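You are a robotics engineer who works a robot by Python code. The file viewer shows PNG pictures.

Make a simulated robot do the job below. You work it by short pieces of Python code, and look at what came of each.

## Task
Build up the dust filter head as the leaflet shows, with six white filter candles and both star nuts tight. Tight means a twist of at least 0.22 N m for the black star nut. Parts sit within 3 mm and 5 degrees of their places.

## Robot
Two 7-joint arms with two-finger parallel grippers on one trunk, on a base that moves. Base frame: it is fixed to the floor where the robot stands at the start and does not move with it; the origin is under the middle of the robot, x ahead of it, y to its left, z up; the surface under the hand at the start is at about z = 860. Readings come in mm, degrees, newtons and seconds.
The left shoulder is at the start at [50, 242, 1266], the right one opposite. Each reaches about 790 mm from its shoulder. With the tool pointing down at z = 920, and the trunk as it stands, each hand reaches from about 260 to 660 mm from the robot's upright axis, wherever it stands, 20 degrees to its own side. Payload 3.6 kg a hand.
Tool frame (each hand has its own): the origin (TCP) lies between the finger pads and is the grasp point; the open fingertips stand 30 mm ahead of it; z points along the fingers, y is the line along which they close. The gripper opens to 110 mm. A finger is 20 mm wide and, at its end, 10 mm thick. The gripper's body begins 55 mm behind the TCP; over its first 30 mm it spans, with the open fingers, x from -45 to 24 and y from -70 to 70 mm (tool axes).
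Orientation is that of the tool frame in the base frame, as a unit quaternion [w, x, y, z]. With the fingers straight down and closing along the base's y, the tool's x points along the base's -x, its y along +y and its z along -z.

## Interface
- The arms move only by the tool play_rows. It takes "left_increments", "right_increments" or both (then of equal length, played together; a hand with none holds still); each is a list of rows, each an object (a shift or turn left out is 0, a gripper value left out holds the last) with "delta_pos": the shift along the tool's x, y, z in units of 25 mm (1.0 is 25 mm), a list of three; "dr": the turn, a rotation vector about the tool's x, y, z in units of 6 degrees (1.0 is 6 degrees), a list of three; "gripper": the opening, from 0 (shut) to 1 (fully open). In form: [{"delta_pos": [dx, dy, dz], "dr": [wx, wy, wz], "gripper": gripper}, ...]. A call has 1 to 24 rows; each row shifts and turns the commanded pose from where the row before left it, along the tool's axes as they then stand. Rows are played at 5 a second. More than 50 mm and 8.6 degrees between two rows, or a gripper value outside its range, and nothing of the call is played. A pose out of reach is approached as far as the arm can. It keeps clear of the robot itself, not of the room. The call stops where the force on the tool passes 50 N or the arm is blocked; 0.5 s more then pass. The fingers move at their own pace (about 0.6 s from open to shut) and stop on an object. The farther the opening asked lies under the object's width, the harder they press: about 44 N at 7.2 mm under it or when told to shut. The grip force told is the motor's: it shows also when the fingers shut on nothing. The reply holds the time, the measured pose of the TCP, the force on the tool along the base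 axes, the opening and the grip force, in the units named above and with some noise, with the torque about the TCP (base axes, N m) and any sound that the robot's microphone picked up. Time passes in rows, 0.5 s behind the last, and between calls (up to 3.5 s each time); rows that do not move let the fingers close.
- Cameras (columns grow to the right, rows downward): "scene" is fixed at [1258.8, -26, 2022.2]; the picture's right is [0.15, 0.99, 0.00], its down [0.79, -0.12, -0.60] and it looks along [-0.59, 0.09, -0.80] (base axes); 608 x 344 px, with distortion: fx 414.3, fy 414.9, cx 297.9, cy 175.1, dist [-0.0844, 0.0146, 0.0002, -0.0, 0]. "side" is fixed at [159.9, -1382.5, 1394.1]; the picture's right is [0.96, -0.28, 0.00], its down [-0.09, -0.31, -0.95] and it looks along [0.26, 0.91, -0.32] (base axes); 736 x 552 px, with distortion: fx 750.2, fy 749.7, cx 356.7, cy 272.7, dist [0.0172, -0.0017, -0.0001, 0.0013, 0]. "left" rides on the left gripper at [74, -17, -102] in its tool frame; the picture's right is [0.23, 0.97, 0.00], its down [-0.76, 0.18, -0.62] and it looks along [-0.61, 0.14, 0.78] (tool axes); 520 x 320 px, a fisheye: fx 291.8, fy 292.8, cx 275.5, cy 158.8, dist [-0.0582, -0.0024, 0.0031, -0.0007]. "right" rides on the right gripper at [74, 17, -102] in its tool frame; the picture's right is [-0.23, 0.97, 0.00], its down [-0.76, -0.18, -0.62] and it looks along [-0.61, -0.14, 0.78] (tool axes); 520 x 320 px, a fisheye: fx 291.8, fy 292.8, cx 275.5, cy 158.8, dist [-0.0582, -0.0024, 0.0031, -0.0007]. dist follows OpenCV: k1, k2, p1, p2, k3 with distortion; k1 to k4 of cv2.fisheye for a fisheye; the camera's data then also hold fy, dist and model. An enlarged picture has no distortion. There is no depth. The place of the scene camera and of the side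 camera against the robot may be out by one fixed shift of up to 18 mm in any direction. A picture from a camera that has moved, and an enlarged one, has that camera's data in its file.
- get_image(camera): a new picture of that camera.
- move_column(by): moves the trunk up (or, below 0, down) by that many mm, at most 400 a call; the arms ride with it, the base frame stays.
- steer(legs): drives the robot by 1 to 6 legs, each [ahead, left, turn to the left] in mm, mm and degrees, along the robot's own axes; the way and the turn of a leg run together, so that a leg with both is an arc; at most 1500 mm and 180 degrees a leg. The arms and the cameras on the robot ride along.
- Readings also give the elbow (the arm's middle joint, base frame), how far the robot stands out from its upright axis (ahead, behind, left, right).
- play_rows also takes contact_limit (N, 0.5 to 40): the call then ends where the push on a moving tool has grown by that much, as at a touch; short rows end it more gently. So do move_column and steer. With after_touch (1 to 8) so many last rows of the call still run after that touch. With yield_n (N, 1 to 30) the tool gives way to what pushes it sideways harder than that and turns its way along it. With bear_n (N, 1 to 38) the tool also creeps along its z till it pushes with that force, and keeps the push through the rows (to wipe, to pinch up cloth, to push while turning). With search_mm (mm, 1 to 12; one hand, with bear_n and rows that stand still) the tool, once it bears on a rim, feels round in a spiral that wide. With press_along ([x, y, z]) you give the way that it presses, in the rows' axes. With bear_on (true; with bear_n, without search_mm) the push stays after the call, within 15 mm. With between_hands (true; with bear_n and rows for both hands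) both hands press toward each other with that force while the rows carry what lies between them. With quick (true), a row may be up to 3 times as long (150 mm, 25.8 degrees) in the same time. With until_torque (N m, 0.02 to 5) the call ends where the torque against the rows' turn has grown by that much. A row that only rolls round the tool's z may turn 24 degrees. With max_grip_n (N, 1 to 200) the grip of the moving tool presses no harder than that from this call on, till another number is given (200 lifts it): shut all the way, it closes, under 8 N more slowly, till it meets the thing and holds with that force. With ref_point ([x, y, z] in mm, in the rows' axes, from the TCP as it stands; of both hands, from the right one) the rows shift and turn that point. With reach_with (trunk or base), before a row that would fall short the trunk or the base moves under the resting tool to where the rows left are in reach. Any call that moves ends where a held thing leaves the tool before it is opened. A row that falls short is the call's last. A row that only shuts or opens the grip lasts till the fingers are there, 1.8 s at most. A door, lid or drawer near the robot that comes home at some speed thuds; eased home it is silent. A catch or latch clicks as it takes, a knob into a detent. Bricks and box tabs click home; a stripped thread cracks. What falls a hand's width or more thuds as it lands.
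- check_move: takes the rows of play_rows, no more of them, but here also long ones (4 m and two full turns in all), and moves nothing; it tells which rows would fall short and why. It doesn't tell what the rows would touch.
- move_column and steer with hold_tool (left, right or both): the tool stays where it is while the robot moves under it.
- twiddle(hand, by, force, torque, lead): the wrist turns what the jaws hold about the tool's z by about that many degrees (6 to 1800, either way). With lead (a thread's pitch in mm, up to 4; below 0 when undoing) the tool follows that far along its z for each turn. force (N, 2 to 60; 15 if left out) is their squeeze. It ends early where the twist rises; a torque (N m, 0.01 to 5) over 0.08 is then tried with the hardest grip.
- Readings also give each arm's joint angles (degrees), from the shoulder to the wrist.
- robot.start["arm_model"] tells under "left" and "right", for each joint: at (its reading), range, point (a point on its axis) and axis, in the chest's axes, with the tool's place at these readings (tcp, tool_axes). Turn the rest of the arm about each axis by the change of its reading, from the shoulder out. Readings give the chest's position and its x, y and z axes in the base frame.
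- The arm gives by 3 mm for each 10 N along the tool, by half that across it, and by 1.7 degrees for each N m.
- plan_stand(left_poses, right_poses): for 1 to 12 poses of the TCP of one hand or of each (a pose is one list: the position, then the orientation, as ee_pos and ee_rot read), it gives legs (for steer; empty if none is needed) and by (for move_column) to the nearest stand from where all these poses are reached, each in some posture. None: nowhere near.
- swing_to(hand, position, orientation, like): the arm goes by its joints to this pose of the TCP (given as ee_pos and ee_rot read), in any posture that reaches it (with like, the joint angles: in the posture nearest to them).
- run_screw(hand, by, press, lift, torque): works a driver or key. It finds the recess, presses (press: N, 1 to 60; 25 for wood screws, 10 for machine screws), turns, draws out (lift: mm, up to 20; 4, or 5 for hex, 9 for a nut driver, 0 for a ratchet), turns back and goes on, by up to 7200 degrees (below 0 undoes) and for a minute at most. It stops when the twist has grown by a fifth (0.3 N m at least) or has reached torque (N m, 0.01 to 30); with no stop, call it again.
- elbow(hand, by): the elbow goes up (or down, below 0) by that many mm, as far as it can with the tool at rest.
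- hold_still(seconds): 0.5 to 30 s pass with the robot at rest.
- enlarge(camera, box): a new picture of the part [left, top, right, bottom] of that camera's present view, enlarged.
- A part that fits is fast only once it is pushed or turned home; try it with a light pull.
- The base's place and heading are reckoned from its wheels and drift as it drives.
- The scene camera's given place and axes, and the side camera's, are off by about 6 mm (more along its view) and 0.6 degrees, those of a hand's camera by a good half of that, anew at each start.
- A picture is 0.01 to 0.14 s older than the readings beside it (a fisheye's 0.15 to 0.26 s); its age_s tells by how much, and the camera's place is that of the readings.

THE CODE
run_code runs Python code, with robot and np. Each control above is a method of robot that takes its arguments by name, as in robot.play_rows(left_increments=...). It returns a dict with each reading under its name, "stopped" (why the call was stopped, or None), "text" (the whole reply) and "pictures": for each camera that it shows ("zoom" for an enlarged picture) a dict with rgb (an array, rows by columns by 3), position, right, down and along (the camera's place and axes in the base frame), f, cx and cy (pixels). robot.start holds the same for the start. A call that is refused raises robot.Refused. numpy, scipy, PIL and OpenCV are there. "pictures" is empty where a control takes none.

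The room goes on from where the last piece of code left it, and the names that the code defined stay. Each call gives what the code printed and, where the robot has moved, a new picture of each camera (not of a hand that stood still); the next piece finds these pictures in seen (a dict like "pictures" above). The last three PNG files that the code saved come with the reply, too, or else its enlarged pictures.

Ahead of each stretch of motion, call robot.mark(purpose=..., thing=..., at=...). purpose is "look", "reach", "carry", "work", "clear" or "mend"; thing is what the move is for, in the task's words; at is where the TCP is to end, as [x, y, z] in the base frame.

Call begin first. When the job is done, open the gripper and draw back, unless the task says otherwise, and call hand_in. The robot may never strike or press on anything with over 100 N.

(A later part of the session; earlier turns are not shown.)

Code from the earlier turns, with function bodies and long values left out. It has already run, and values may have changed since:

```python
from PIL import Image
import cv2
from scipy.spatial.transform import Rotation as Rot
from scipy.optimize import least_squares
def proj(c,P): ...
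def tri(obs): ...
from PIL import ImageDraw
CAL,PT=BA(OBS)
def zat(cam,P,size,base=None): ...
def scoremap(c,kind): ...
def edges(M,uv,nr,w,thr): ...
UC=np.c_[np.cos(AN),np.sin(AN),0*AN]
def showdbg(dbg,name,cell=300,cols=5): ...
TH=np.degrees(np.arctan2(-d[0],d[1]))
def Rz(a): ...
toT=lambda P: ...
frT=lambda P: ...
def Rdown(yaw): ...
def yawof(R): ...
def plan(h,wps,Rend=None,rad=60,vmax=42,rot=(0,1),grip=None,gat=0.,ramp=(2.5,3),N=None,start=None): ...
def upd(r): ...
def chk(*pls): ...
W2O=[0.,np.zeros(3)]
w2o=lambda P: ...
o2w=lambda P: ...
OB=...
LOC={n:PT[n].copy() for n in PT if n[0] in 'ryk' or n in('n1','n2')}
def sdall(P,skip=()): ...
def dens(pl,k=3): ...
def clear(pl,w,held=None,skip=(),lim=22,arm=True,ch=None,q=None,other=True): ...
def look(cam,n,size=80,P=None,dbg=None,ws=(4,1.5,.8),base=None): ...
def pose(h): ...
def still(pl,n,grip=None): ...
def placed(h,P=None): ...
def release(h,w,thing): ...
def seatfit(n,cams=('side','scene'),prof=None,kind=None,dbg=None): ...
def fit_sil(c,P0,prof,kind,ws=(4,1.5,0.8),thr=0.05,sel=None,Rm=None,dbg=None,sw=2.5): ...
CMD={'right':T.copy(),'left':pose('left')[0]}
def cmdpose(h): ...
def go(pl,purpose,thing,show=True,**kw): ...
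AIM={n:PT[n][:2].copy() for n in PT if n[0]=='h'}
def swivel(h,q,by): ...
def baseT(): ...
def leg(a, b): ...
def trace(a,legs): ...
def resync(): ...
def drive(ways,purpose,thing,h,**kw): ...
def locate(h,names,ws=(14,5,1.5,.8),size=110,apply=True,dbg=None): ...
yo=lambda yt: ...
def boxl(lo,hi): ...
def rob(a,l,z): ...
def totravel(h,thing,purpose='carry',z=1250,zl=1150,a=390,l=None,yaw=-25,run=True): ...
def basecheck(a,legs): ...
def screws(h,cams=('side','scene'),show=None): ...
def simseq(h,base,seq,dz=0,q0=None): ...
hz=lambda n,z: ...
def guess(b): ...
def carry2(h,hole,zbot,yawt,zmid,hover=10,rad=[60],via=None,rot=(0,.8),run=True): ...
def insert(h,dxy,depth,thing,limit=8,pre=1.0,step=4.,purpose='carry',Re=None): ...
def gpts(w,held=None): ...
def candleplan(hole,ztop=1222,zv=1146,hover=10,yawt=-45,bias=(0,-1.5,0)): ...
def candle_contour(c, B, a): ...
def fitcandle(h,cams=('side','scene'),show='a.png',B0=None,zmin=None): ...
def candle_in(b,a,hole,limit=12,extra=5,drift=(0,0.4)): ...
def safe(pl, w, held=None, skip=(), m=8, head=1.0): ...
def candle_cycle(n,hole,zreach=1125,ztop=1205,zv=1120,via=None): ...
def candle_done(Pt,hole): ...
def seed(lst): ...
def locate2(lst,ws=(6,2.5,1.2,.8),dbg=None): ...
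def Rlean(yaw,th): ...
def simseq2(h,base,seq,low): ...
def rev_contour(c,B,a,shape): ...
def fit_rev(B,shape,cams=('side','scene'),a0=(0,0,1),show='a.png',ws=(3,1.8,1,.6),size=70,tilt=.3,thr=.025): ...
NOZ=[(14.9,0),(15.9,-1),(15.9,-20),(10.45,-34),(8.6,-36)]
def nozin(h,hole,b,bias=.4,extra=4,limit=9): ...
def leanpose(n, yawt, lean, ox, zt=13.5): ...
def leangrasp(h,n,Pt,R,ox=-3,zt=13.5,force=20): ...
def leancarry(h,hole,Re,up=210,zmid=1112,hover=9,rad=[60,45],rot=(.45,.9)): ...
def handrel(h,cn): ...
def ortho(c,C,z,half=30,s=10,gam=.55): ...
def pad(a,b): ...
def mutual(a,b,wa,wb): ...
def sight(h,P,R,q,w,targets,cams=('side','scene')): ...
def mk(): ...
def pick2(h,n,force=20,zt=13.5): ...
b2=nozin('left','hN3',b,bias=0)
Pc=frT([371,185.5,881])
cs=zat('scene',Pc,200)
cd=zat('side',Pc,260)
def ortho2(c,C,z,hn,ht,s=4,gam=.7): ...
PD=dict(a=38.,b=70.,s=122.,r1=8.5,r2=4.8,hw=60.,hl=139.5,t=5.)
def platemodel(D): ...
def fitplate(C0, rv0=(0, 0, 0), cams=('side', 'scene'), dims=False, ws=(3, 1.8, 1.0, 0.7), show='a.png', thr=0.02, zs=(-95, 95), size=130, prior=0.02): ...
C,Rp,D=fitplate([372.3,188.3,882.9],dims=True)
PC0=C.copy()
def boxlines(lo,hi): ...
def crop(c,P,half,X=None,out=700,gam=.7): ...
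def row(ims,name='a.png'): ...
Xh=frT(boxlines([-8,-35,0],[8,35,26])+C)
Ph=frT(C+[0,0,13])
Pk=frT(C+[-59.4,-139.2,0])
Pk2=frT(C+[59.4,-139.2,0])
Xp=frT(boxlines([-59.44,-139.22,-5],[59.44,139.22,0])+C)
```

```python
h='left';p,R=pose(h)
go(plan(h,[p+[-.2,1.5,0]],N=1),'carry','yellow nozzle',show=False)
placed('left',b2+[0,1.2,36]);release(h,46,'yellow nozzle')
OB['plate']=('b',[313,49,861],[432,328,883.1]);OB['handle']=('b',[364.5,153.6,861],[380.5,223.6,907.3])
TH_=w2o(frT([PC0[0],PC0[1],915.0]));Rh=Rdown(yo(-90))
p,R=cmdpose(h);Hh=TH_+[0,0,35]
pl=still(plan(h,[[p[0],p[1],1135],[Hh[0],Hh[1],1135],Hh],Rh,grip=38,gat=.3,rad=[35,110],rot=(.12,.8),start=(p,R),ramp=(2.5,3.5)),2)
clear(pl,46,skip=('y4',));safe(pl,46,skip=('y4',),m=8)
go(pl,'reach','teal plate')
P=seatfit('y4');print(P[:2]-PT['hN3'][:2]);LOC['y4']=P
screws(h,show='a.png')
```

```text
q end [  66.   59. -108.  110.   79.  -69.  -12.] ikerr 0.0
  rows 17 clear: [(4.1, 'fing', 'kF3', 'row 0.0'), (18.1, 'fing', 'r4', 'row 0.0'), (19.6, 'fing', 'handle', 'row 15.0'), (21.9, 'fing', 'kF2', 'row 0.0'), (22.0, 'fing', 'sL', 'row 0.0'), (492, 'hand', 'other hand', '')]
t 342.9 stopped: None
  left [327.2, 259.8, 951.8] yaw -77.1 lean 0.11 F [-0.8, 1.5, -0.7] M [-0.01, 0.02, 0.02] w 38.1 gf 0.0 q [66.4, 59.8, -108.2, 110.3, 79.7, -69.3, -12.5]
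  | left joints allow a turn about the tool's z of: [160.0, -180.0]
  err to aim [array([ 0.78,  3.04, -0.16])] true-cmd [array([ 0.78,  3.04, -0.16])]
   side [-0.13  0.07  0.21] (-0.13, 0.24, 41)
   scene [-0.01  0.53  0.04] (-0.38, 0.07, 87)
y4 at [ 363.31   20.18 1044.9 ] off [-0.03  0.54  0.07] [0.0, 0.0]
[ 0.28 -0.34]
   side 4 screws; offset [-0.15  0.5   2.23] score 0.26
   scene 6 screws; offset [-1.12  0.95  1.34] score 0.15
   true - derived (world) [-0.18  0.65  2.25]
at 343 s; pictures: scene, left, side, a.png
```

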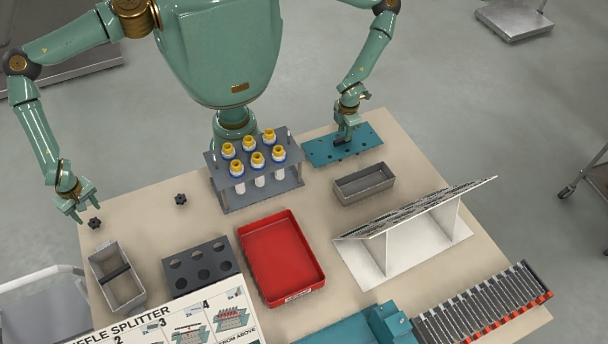

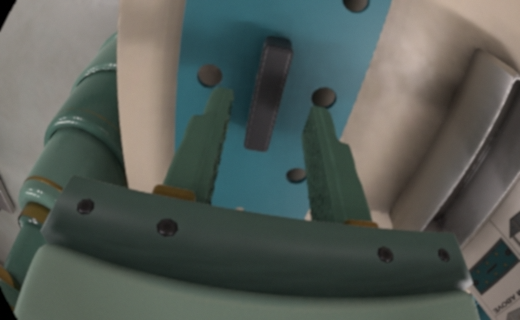

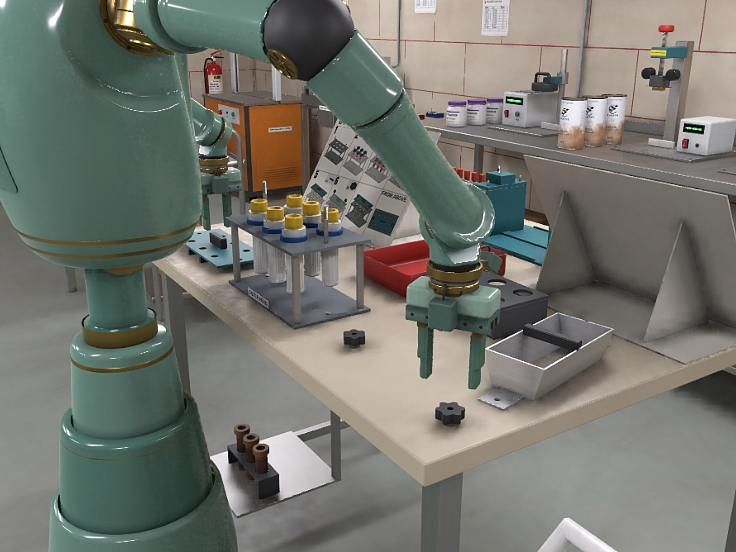

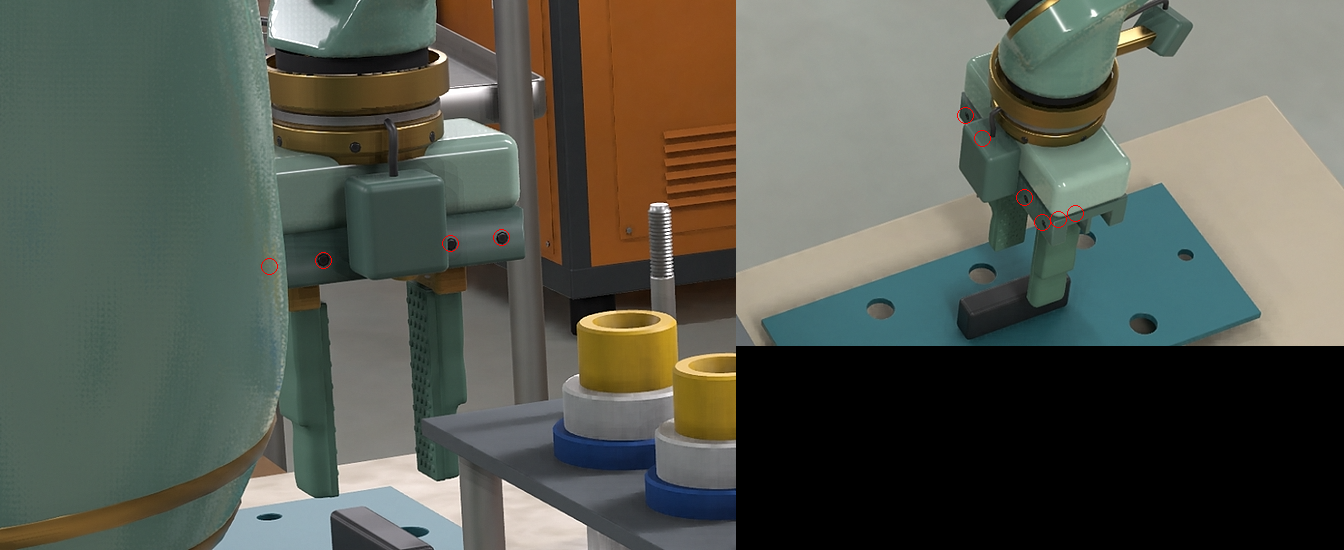

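```python
STUD={'sides':[(4.0,-22,6),(3.8,12,28)],'arcs':[(4.0,8.2,1,50)]}
for s,t in(('sL',-29.2),('sR',-272.4)):
    b,a=fit_rev(frT([392.7,t,1035]),{'sides':[(4.0,-26,6)],'arcs':[]},show=None,tilt=3,ws=(2.5,1.5,1,.6));print(s,toT(b))
    PT[s]=np.r_[b[:2],1067.5]
ims=[]
for s in('sL','sR'):
    X=np.concatenate([UC[::6]*r+np.r_[PT[s][:2],z] for r,z in((3,1068),(4,1043),(4,1001.6))])
    for cam in('side','scene'): ims.append(crop(zat(cam,PT[s]-[0,0,14],60),PT[s]-[0,0,14],22,X,out=450))
row(ims)
print('hole centre',toT(np.mean([PT[k] for k in AIM],0)),'studs',toT(PT['sL']),toT(PT['sR']))
for n,k in(('y6','hN1'),('y1','hF1'),('y5','hF2'),('y2','hF3'),('y3','hN2'),('y4','hN3')):
    obs=[]
    for cam in('side','scene'):
        c=zat(cam,LOC[n],75);f=fit_sil(c,LOC[n],NOZ[:3],'yellow',ws=(3,1.2,.7),thr=.04);obs.append((c,proj(c,f[0])[0]))
    P,e=tri(obs);print(n,k,(P-PT[k]).round(2),'z',P[2].round(2),e)
```

```text
bottom [ 385.     80.79 1035.  ] minus guess [-0.46  0.26 -0.  ] lean/100 [-0.01 -0.  ] inliers [(30, 54), (50, 54)]
sL [ 392.33  -28.82 1035.  ]
   bottom [ 452.22 -153.15 1035.  ] minus guess [-0.49  0.04 -0.  ] lean/100 [-0.   -0.01] inliers [(42, 54), (54, 54)]
sR [ 392.24 -272.23 1035.  ]
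hole centre [ 392.47 -150.46 1001.62] studs [ 392.33  -28.82 1067.5 ] [ 392.24 -272.23 1067.5 ]
y6 hN1 [ 1.77  0.44 43.02] z 1044.64 [0.1, 0.1]
y1 hF1 [ 0.56  1.24 43.02] z 1044.63 [0.1, 0.1]
y5 hF2 [-0.35 -0.84 43.05] z 1044.67 [0.1, 0.1]
y2 hF3 [ 1.05 -0.87 43.36] z 1044.98 [0.2, 0.2]
y3 hN2 [ 0.17 -0.33 43.18] z 1044.81 [0.2, 0.2]
y4 hN3 [ 0.25 -0.26 43.26] z 1044.89 [0.0, 0.0]
at 343 s; pictures: a.png
```

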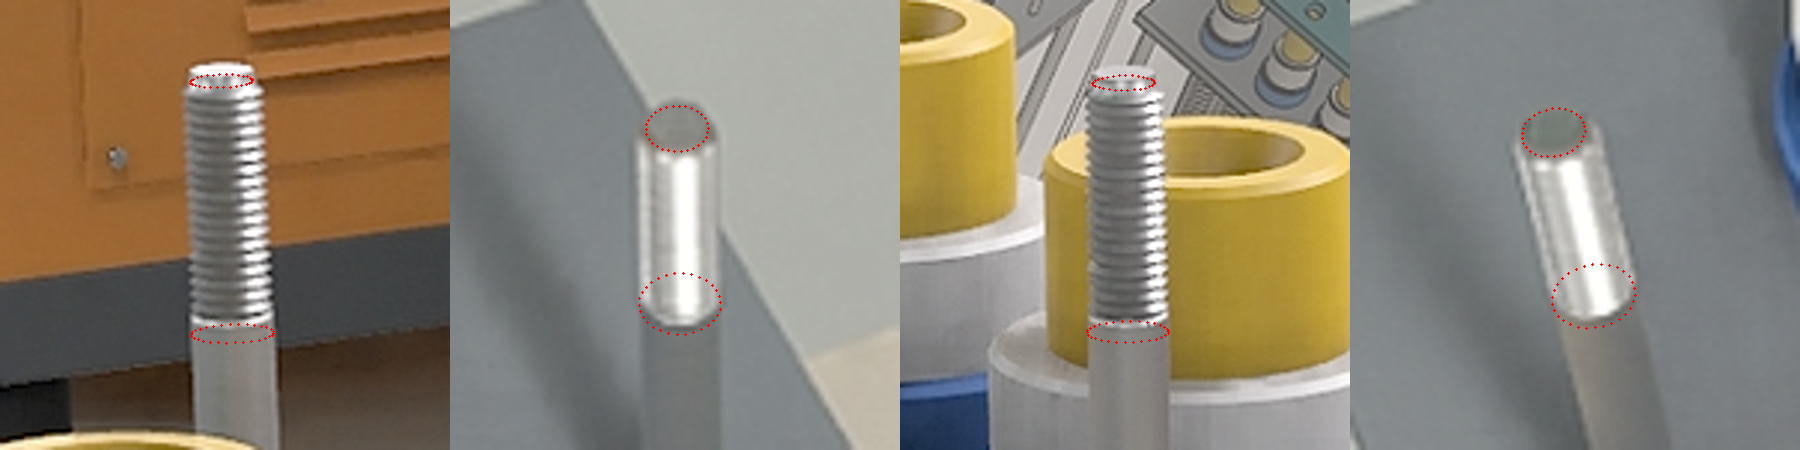

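```python
PT['sL'][2]=PT['sR'][2]=1069.2;OB['sL']=('c',list(toT(PT['sL'])[:2]),4,1000,1069.2);OB['sR']=('c',list(toT(PT['sR'])[:2]),4,1000,1069.2)
SC=toT((PT['sL']+PT['sR'])/2)
T=w2o(frT([PC0[0],PC0[1],916.5])-[-.18,.65,2.25])+[0,.7,0]
pl=plan(h,[T],Rh,N=3,ramp=(1,2.5));pl=still(still(pl,1),1,0)
go(pl,'reach','teal plate',max_grip_n=200)
o=screws(h);p,R=pose(h);print('true TCP',toT(o2w(p)+o))
C,Rp,D=fitplate(PC0)
```

```text
t 344.4 stopped: None
  left [327.2, 255.3, 916.7] yaw -76.9 lean 0.16 F [-0.3, 0.3, 0.4] M [-0.05, -0.05, 0.05] w 15.4 gf 43.9 q [61.9, 56.5, -108.3, 105.0, 75.3, -64.5, -13.3]
  | left joints allow a turn about the tool's z of: [160.0, -190.0]
  err to aim [array([ 0.07, -1.6 ,  2.54])] true-cmd [array([0.86, 1.44, 2.38])]
   side 4 screws; offset [-0.64  0.16  0.43] score 0.26
   scene 6 screws; offset [-0.11  1.54  0.54] score 0.10
   true - derived (world) [-0.5   1.66  0.08]
true TCP [372.27 188.79 916.87]
plate [372.75 188.63 883.06] rot [ 0.01  0.04 -0.04] inl [198, 193, 190, 165] {}
at 344 s; pictures: scene, left, side, a.png
```

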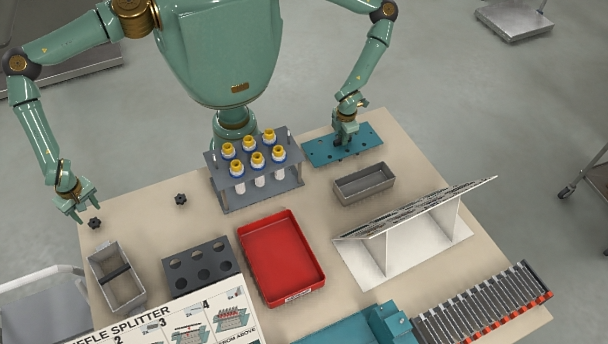

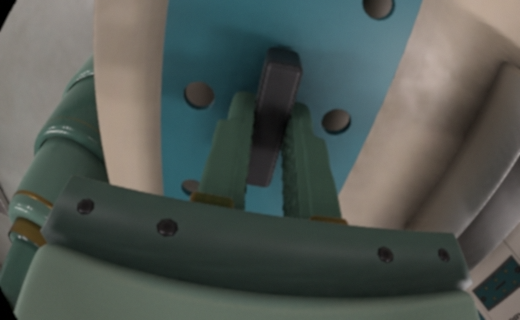

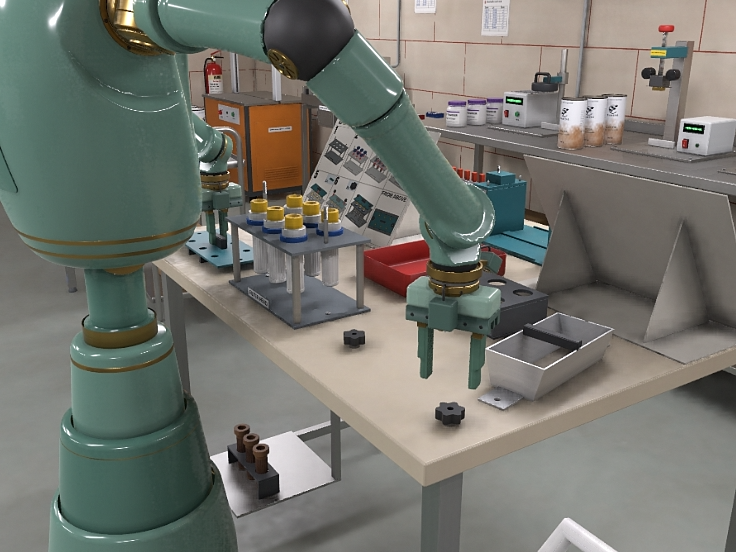

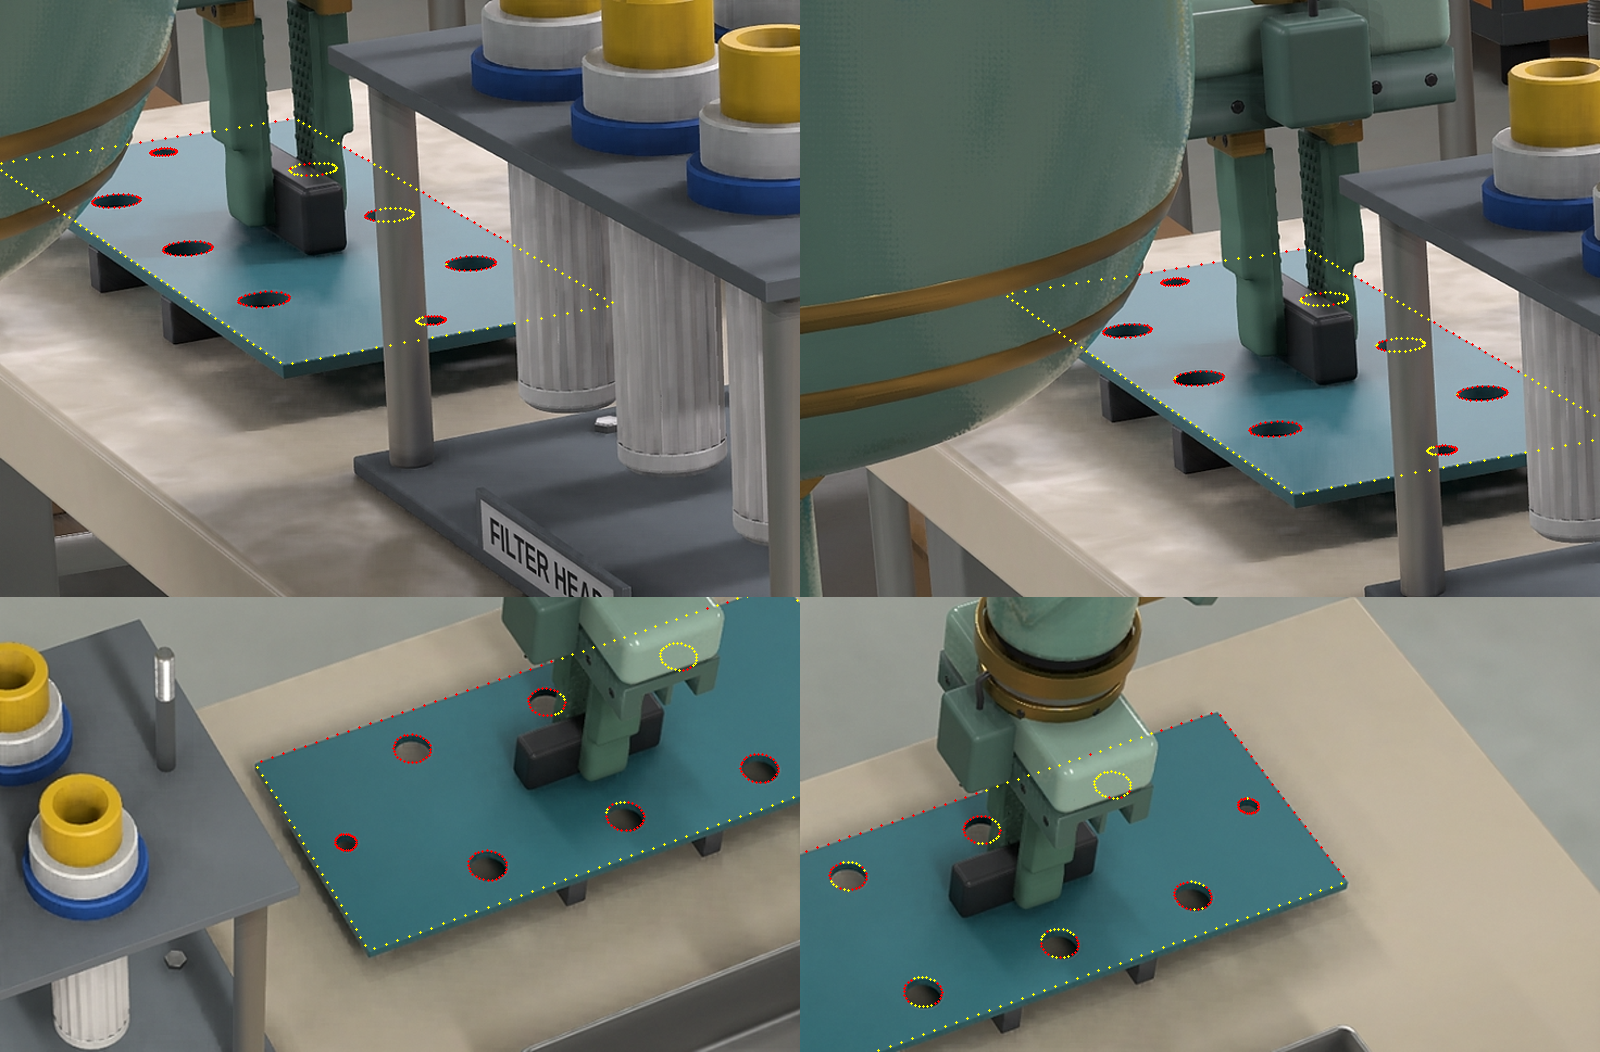

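```python
p,R=pose(h);PLT=(R.T@(w2o(frT(C))-p),R.T@Rz(TH+W2O[0])@Rp)   # plate in the tool frame
def platepts(pl):
    X=np.concatenate([boxlines([-60,-140,-5],[60,140,0])]+[np.c_[np.full(57,n),np.linspace(-140,140,57),np.full(57,-5.)] for n in(-38,-20,0,20,38)])@PLT[1].T+PLT[0]
    Ps,Rs=dens(pl);A=(np.einsum('nij,mj->nmi',Rs,X)+Ps[:,None]).reshape(-1,3)
    return sorted((round(float(d.min()),1),n,'row %.1f'%(d.argmin()//len(X)/3)) for n,d in sdall(A,('plate','handle')).items() if d.min()<45)
def plateguess():
    p,R=pose('left');return toT(o2w(p+R@PLT[0])),np.degrees(Rot.from_matrix(Rz(-TH-W2O[0])@R@PLT[1]).as_rotvec())
pc,_=cmdpose(h)
T=w2o(frT([SC[0],SC[1],1069.2+11+5]))-R@PLT[0]
pl=still(plan(h,[[pc[0],pc[1],1150],[T[0],T[1],1150],T],R,rad=[85,30],vmax=34,start=(pc,R),ramp=(3,4)),2)
clear(pl,16,skip=('plate','handle'));print(platepts(pl));t=chk(pl);print(t);assert 'every row' in t
go(pl,'carry','teal plate')
g=plateguess();print('guess',g)
C,Rp,D=fitplate(g[0]+[0,1,0],g[1],ws=(4,2.5,1.5,1,.7))
```

```text
q end [  89.    5. -102.  103.  113.  -94.   34.] ikerr 0.0
  rows 22 clear: [(435, 'hand', 'other hand', '')]
[(11.0, 'sL', 'row 20.0'), (11.0, 'sR', 'row 20.0'), (14.0, 'table', 'row 0.0'), (35.3, 'y3', 'row 20.0'), (35.3, 'y4', 'row 20.0'), (35.4, 'y2', 'row 20.0'), (35.4, 'y5', 'row 20.0'), (35.4, 'y6', 'row 20.0'), (35.5, 'y1', 'row 20.0')]
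every row is in reach
t 348.9 stopped: None
  left [421.1, -69.8, 1120.7] yaw -76.9 lean 0.26 F [0.5, 0.4, -4.9] M [0.02, 0.0, -0.02] w 15.4 gf 43.6 q [90.6, 4.9, -102.9, 103.1, 113.3, -92.6, 33.9]
  | left joints allow a turn about the tool's z of: [220.0, -180.0]
  err to aim [array([ 1.07, -0.86, -0.36])] true-cmd [array([ 1.07, -0.86, -0.36])]
guess (array([ 393.17, -151.58, 1084.84]), array([ 0.05, -0.03,  0.03]))
plate [ 391.57 -150.6  1086.13] rot [ 0.01 -0.11 -0.13] inl [230, 228, 153, 163] {}
at 349 s; pictures: scene, left, side, a.png
```

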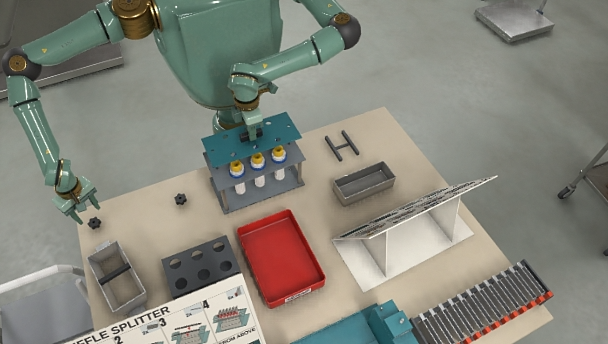

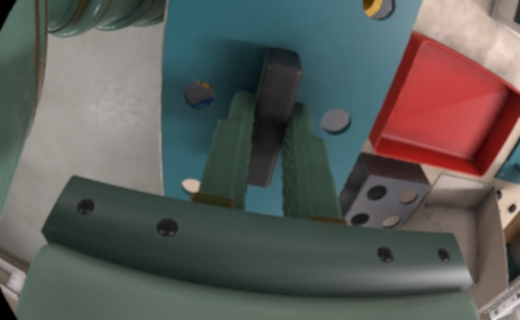

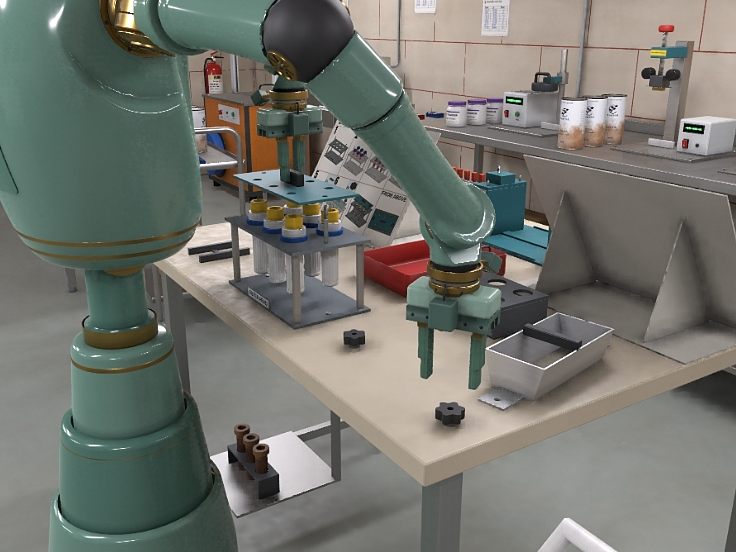

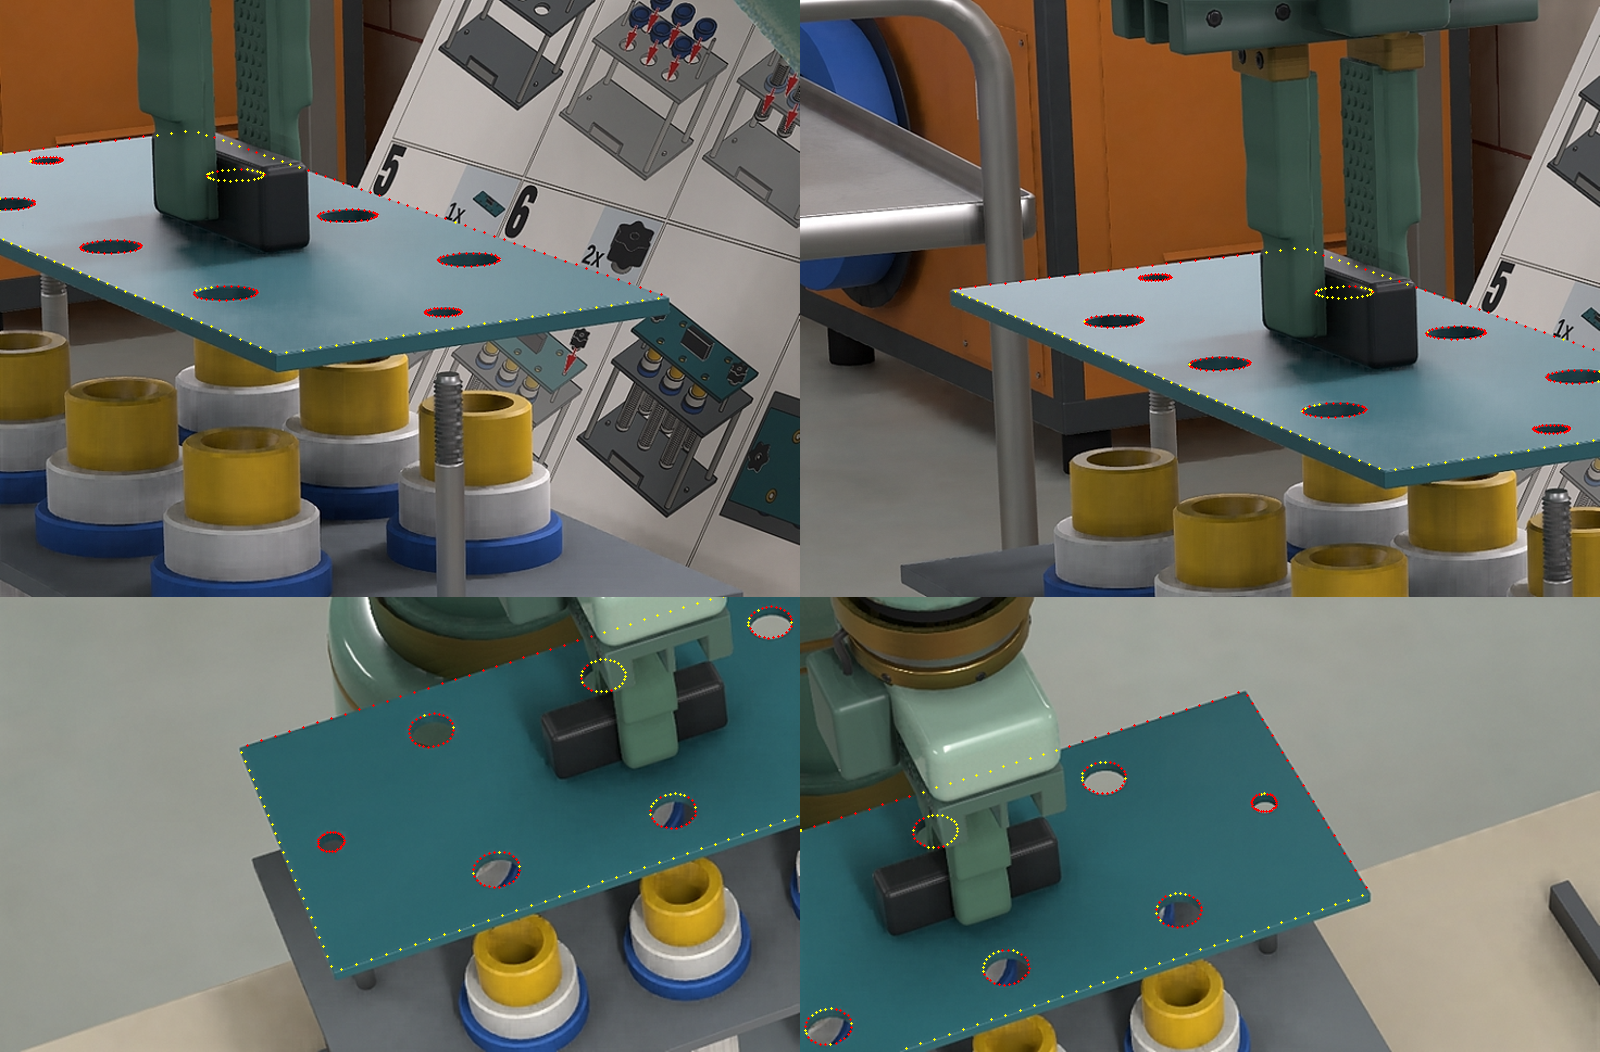

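```python
T2O=lambda v:Rz(TH+W2O[0])@np.array(v,float)
def plateerr(C,Rp):
    e={s:(toT(PT[s])-(C+Rp@[0,sg*PD['s'],-5])) for s,sg in(('sL',1),('sR',-1))};print({s:v.round(2) for s,v in e.items()});return e
e=plateerr(C,Rp);d=T2O(np.r_[((e['sL']+e['sR'])/2)[:2],0]);p,R=pose(h)
insert(h,d[:2],9.5,'teal plate',pre=4,step=3,limit=6,Re=Rz(.11)@R)
C,Rp,D=fitplate(C+[.7,0,-9.5],[0,0,0],ws=(3,2,1.3,.9,.7));e=plateerr(C,Rp)
```

```text
{'sL': array([  0.46,   0.16, -11.95]), 'sR': array([  0.93,  -0.01, -11.91])}
t 349.9 stopped: None
  left [423.2, -69.4, 1110.3] yaw -76.9 lean 0.26 F [0.7, -0.8, -4.6] M [0.0, 0.0, 0.01] w 15.4 gf 43.8 q [89.3, 4.9, -103.6, 102.6, 111.7, -92.1, 33.5]
  | left joints allow a turn about the tool's z of: [220.0, -180.0]
  err to aim [array([-2.18,  0.89, -1.02])] true-cmd [array([-1.11,  0.03, -1.38])]
plate [ 392.29 -149.15 1075.88] rot [ 0.04 -0.12 -0.12] inl [235, 228, 153, 174] {}
{'sL': array([-0.22, -1.3 , -1.77]), 'sR': array([ 0.18, -1.46, -1.6 ])}
at 350 s; pictures: scene, left, side, a.png
```

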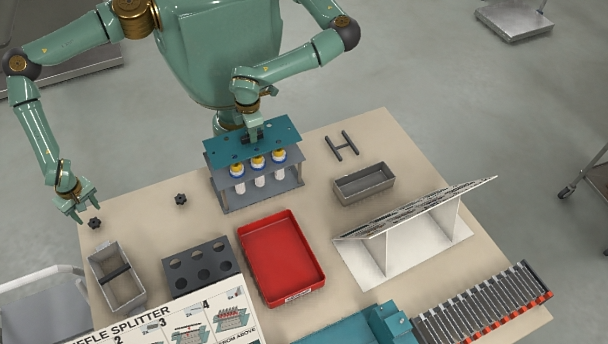

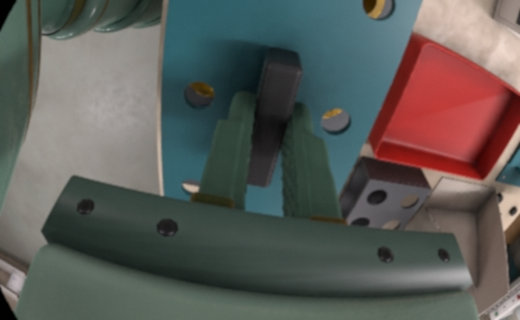

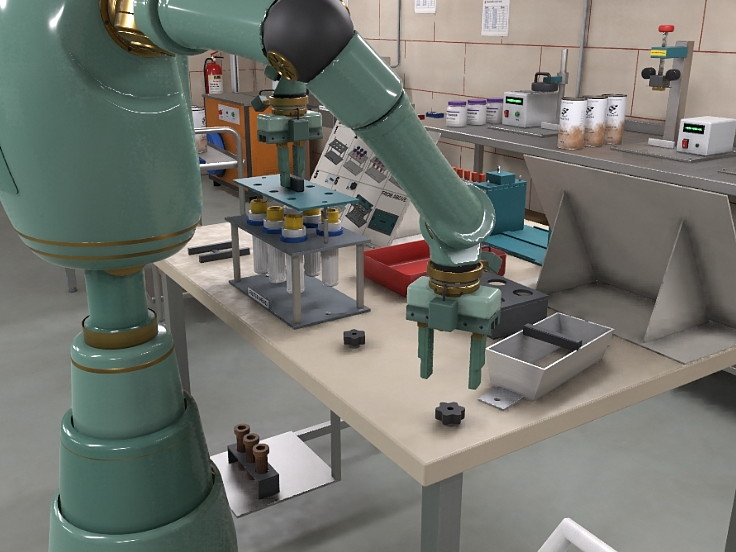

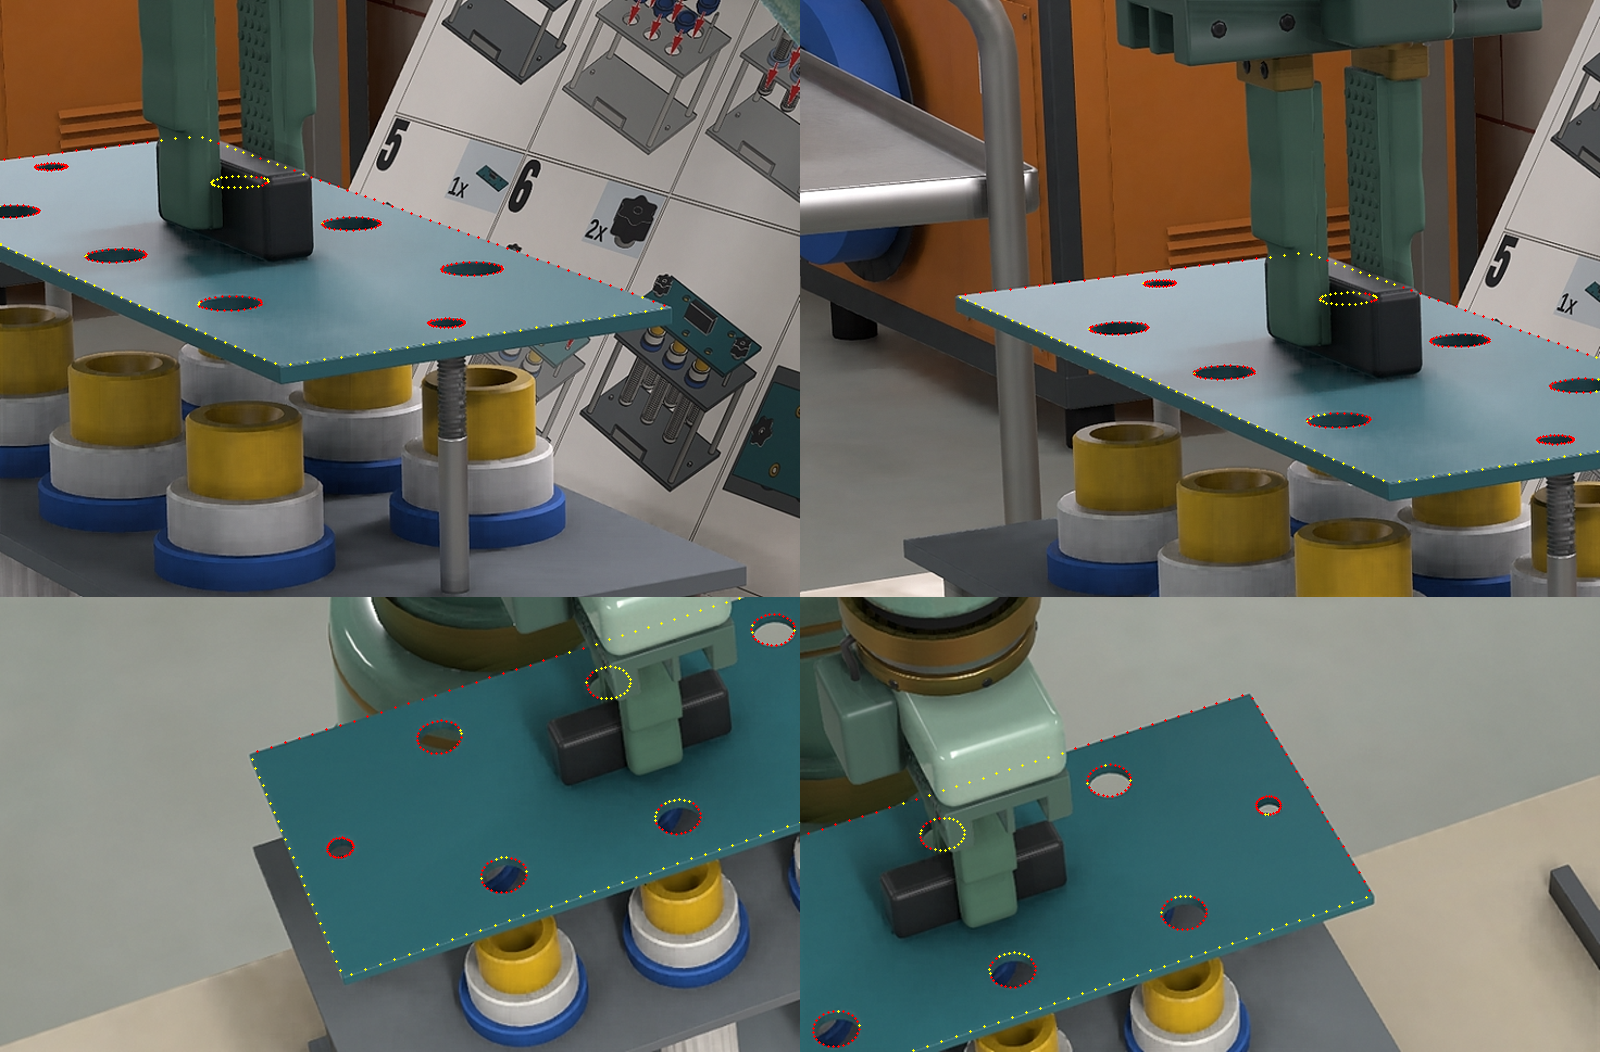

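```python
d=T2O(np.r_[((e['sL']+e['sR'])/2)[:2],0]);p,R=pose(h)
zs=[.2,1.5,3,5,8,12,16,20,24,27,30]
pl=dict(h=h,P=np.array([p]+[p+[d[0],d[1],-z] for z in zs]),R=np.array([R]*(len(zs)+1)),G=[None]*(len(zs)+1))
go(pl,'carry','teal plate',contact_limit=8)
g=plateguess();print('guess',g)
C,Rp,D=fitplate([SC[0],SC[1],g[0][2]+1],[0,0,0],ws=(3,2,1.3,.9,.7));e=plateerr(C,Rp)
```

```text
t 352.9 stopped: stopped in row 11 (left hand): the force on the tool changed by as much as was asked; the commanded pose now lies on the row's line, as far along as the tool got
  left [424.8, -71.5, 1084.2] yaw -76.9 lean 0.26 F [-1.5, 0.5, -4.7] M [0.01, 0.05, 0.05] w 15.4 gf 44.0 q [86.1, 4.2, -105.1, 100.3, 108.0, -90.4, 32.2]
  | left joints allow a turn about the tool's z of: [210.0, -180.0] / stopped in row 11 (left hand): the force on the tool changed by as much as was asked; the commanded pose now lies on the row's line, as far along as the tool got
  err to aim [array([1.26, 1.02, 5.01])] true-cmd [array([0., 0., 0.])]
guess (array([ 393.37, -150.82, 1049.33]), array([ 0.06, -0.03,  0.15]))
plate [ 393.24 -151.18 1049.91] rot [ 0.11 -0.09 -0.07] inl [211, 208, 154, 172] {}
{'sL': array([-1.07,  0.73, 24.05]), 'sR': array([-0.87,  0.56, 24.52])}
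at 353 s; pictures: scene, left, side, a.png
```

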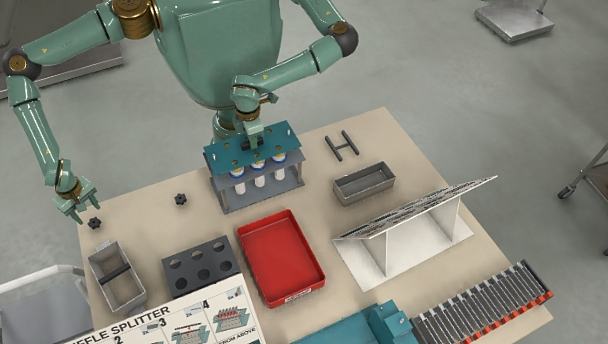

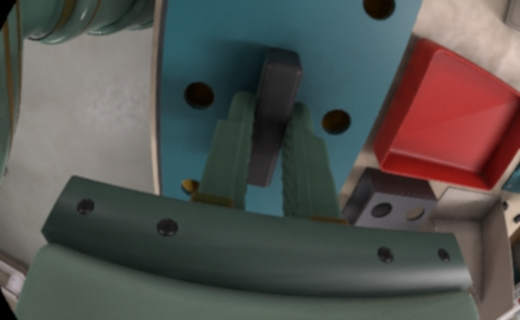

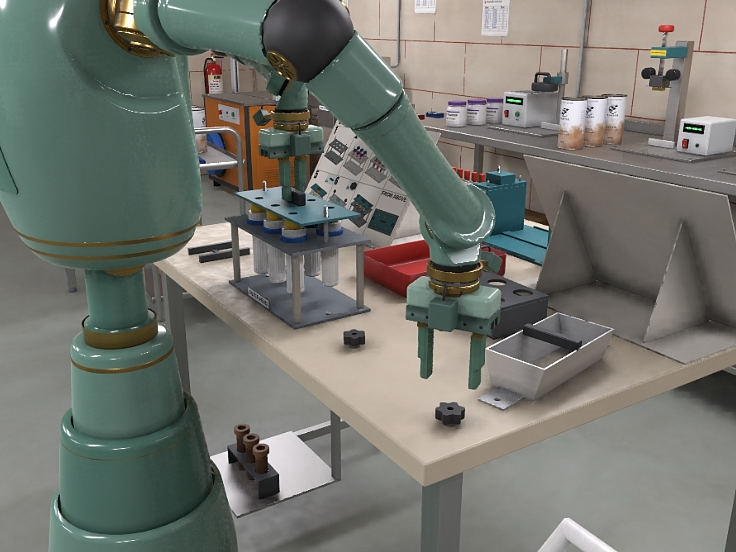

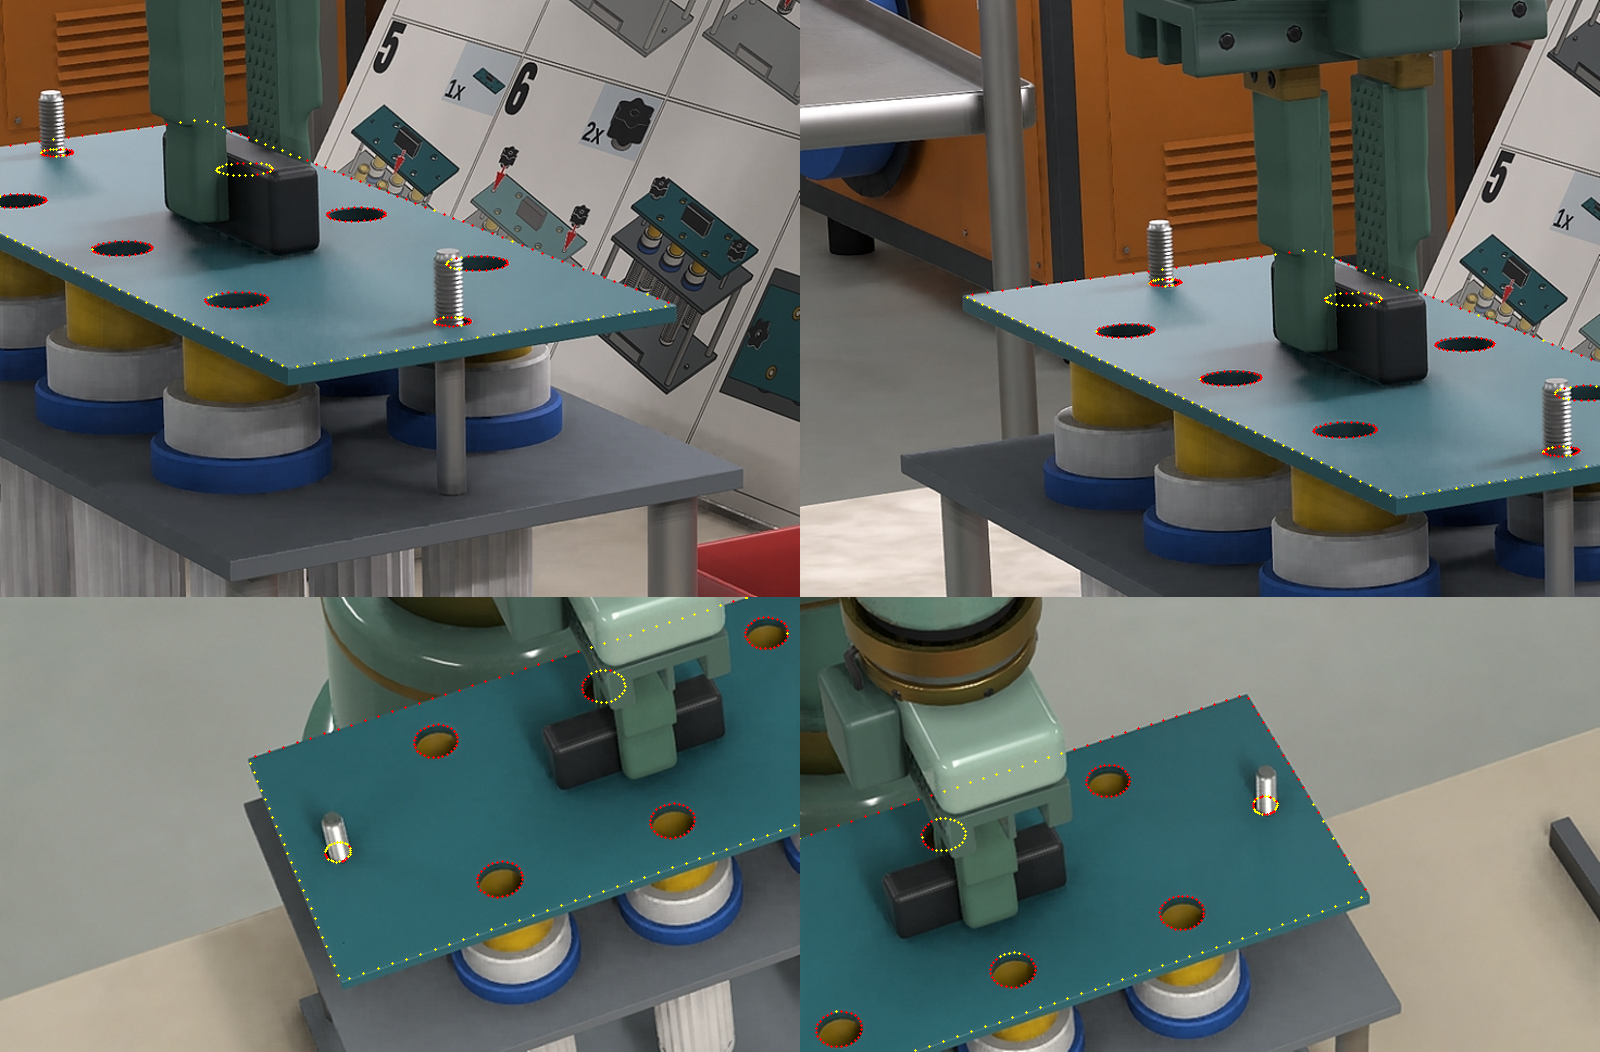

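```python
OB['plate']=('b',[333,-291,1044],[453,-11,1050]);OB['handle']=('b',[385,-186,1044],[401.3,-116,1074.2]);OB['blocks']=('b',[305,145,861],[440,230,878.2])
p,R=cmdpose(h)
release(h,40,'teal plate')
p,R=cmdpose(h)
pl=plan(h,[p+[0,0,75],w2o(frT([385,215,1175]))],Rdown(yo(-70)),rad=[55],rot=(.25,1),start=(p,R))
clear(pl,40);safe(pl,40,m=2)
go(pl,'clear','teal plate')
C,Rp,D=fitplate([393,-151,1049.9],[0,0,0],ws=(2,1.3,.9,.7),show=None);PC1=C.copy()
r_=pose('right');print(r_[0],yawof(r_[1]),CMD['right'])
dbg=[];c,f=look('right','n1',dbg=dbg);showdbg(dbg,'a.png',400);o=screws('right',show='b.png')
```

```text
q end [ 101.   74. -105.  127.  120. -101.   12.] ikerr 0.0
  rows 13 clear: [(2.9, 'fing', 'plate', 'row 0.0'), (8.0, 'fing', 'y3', 'row 0.0'), (8.4, 'fing', 'y5', 'row 0.0'), (11.6, 'fing', 'handle', 'row 0.0'), (428, 'hand', 'other hand', '')]
t 356.9 stopped: None
  left [334.3, 285.8, 1177.7] yaw -57.2 lean 0.23 F [-0.8, -0.2, 0.9] M [-0.01, 0.02, 0.0] w 39.7 gf 0.1 q [100.0, 73.8, -103.8, 126.4, 120.2, -101.4, 11.0]
  | left joints allow a turn about the tool's z of: [190.0, -160.0]
  err to aim [array([ 0.86, -0.35, -0.06])] true-cmd [array([ 0.86, -0.35, -0.06])]
plate [ 393.27 -151.15 1049.67] rot [ 0.19  0.06 -0.05] inl [227, 224, 174, 205] {}
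[ 493.71 -606.17  951.64] -136.86455770219132 [ 493.01 -605.86  953.57]
right n1 across [ 0.31 -1.13  0.15] on z [ 0.24 -1.17] (-0.01, 0.18, 17)
   side 4 screws; offset [-2.63  1.36  0.48] score 0.35
   scene 4 screws; offset [-2.11  1.85  0.57] score 0.33
   true - derived (world) [-2.39  1.73  0.28]
at 357 s; pictures: scene, left, side, a.png, b.png
```

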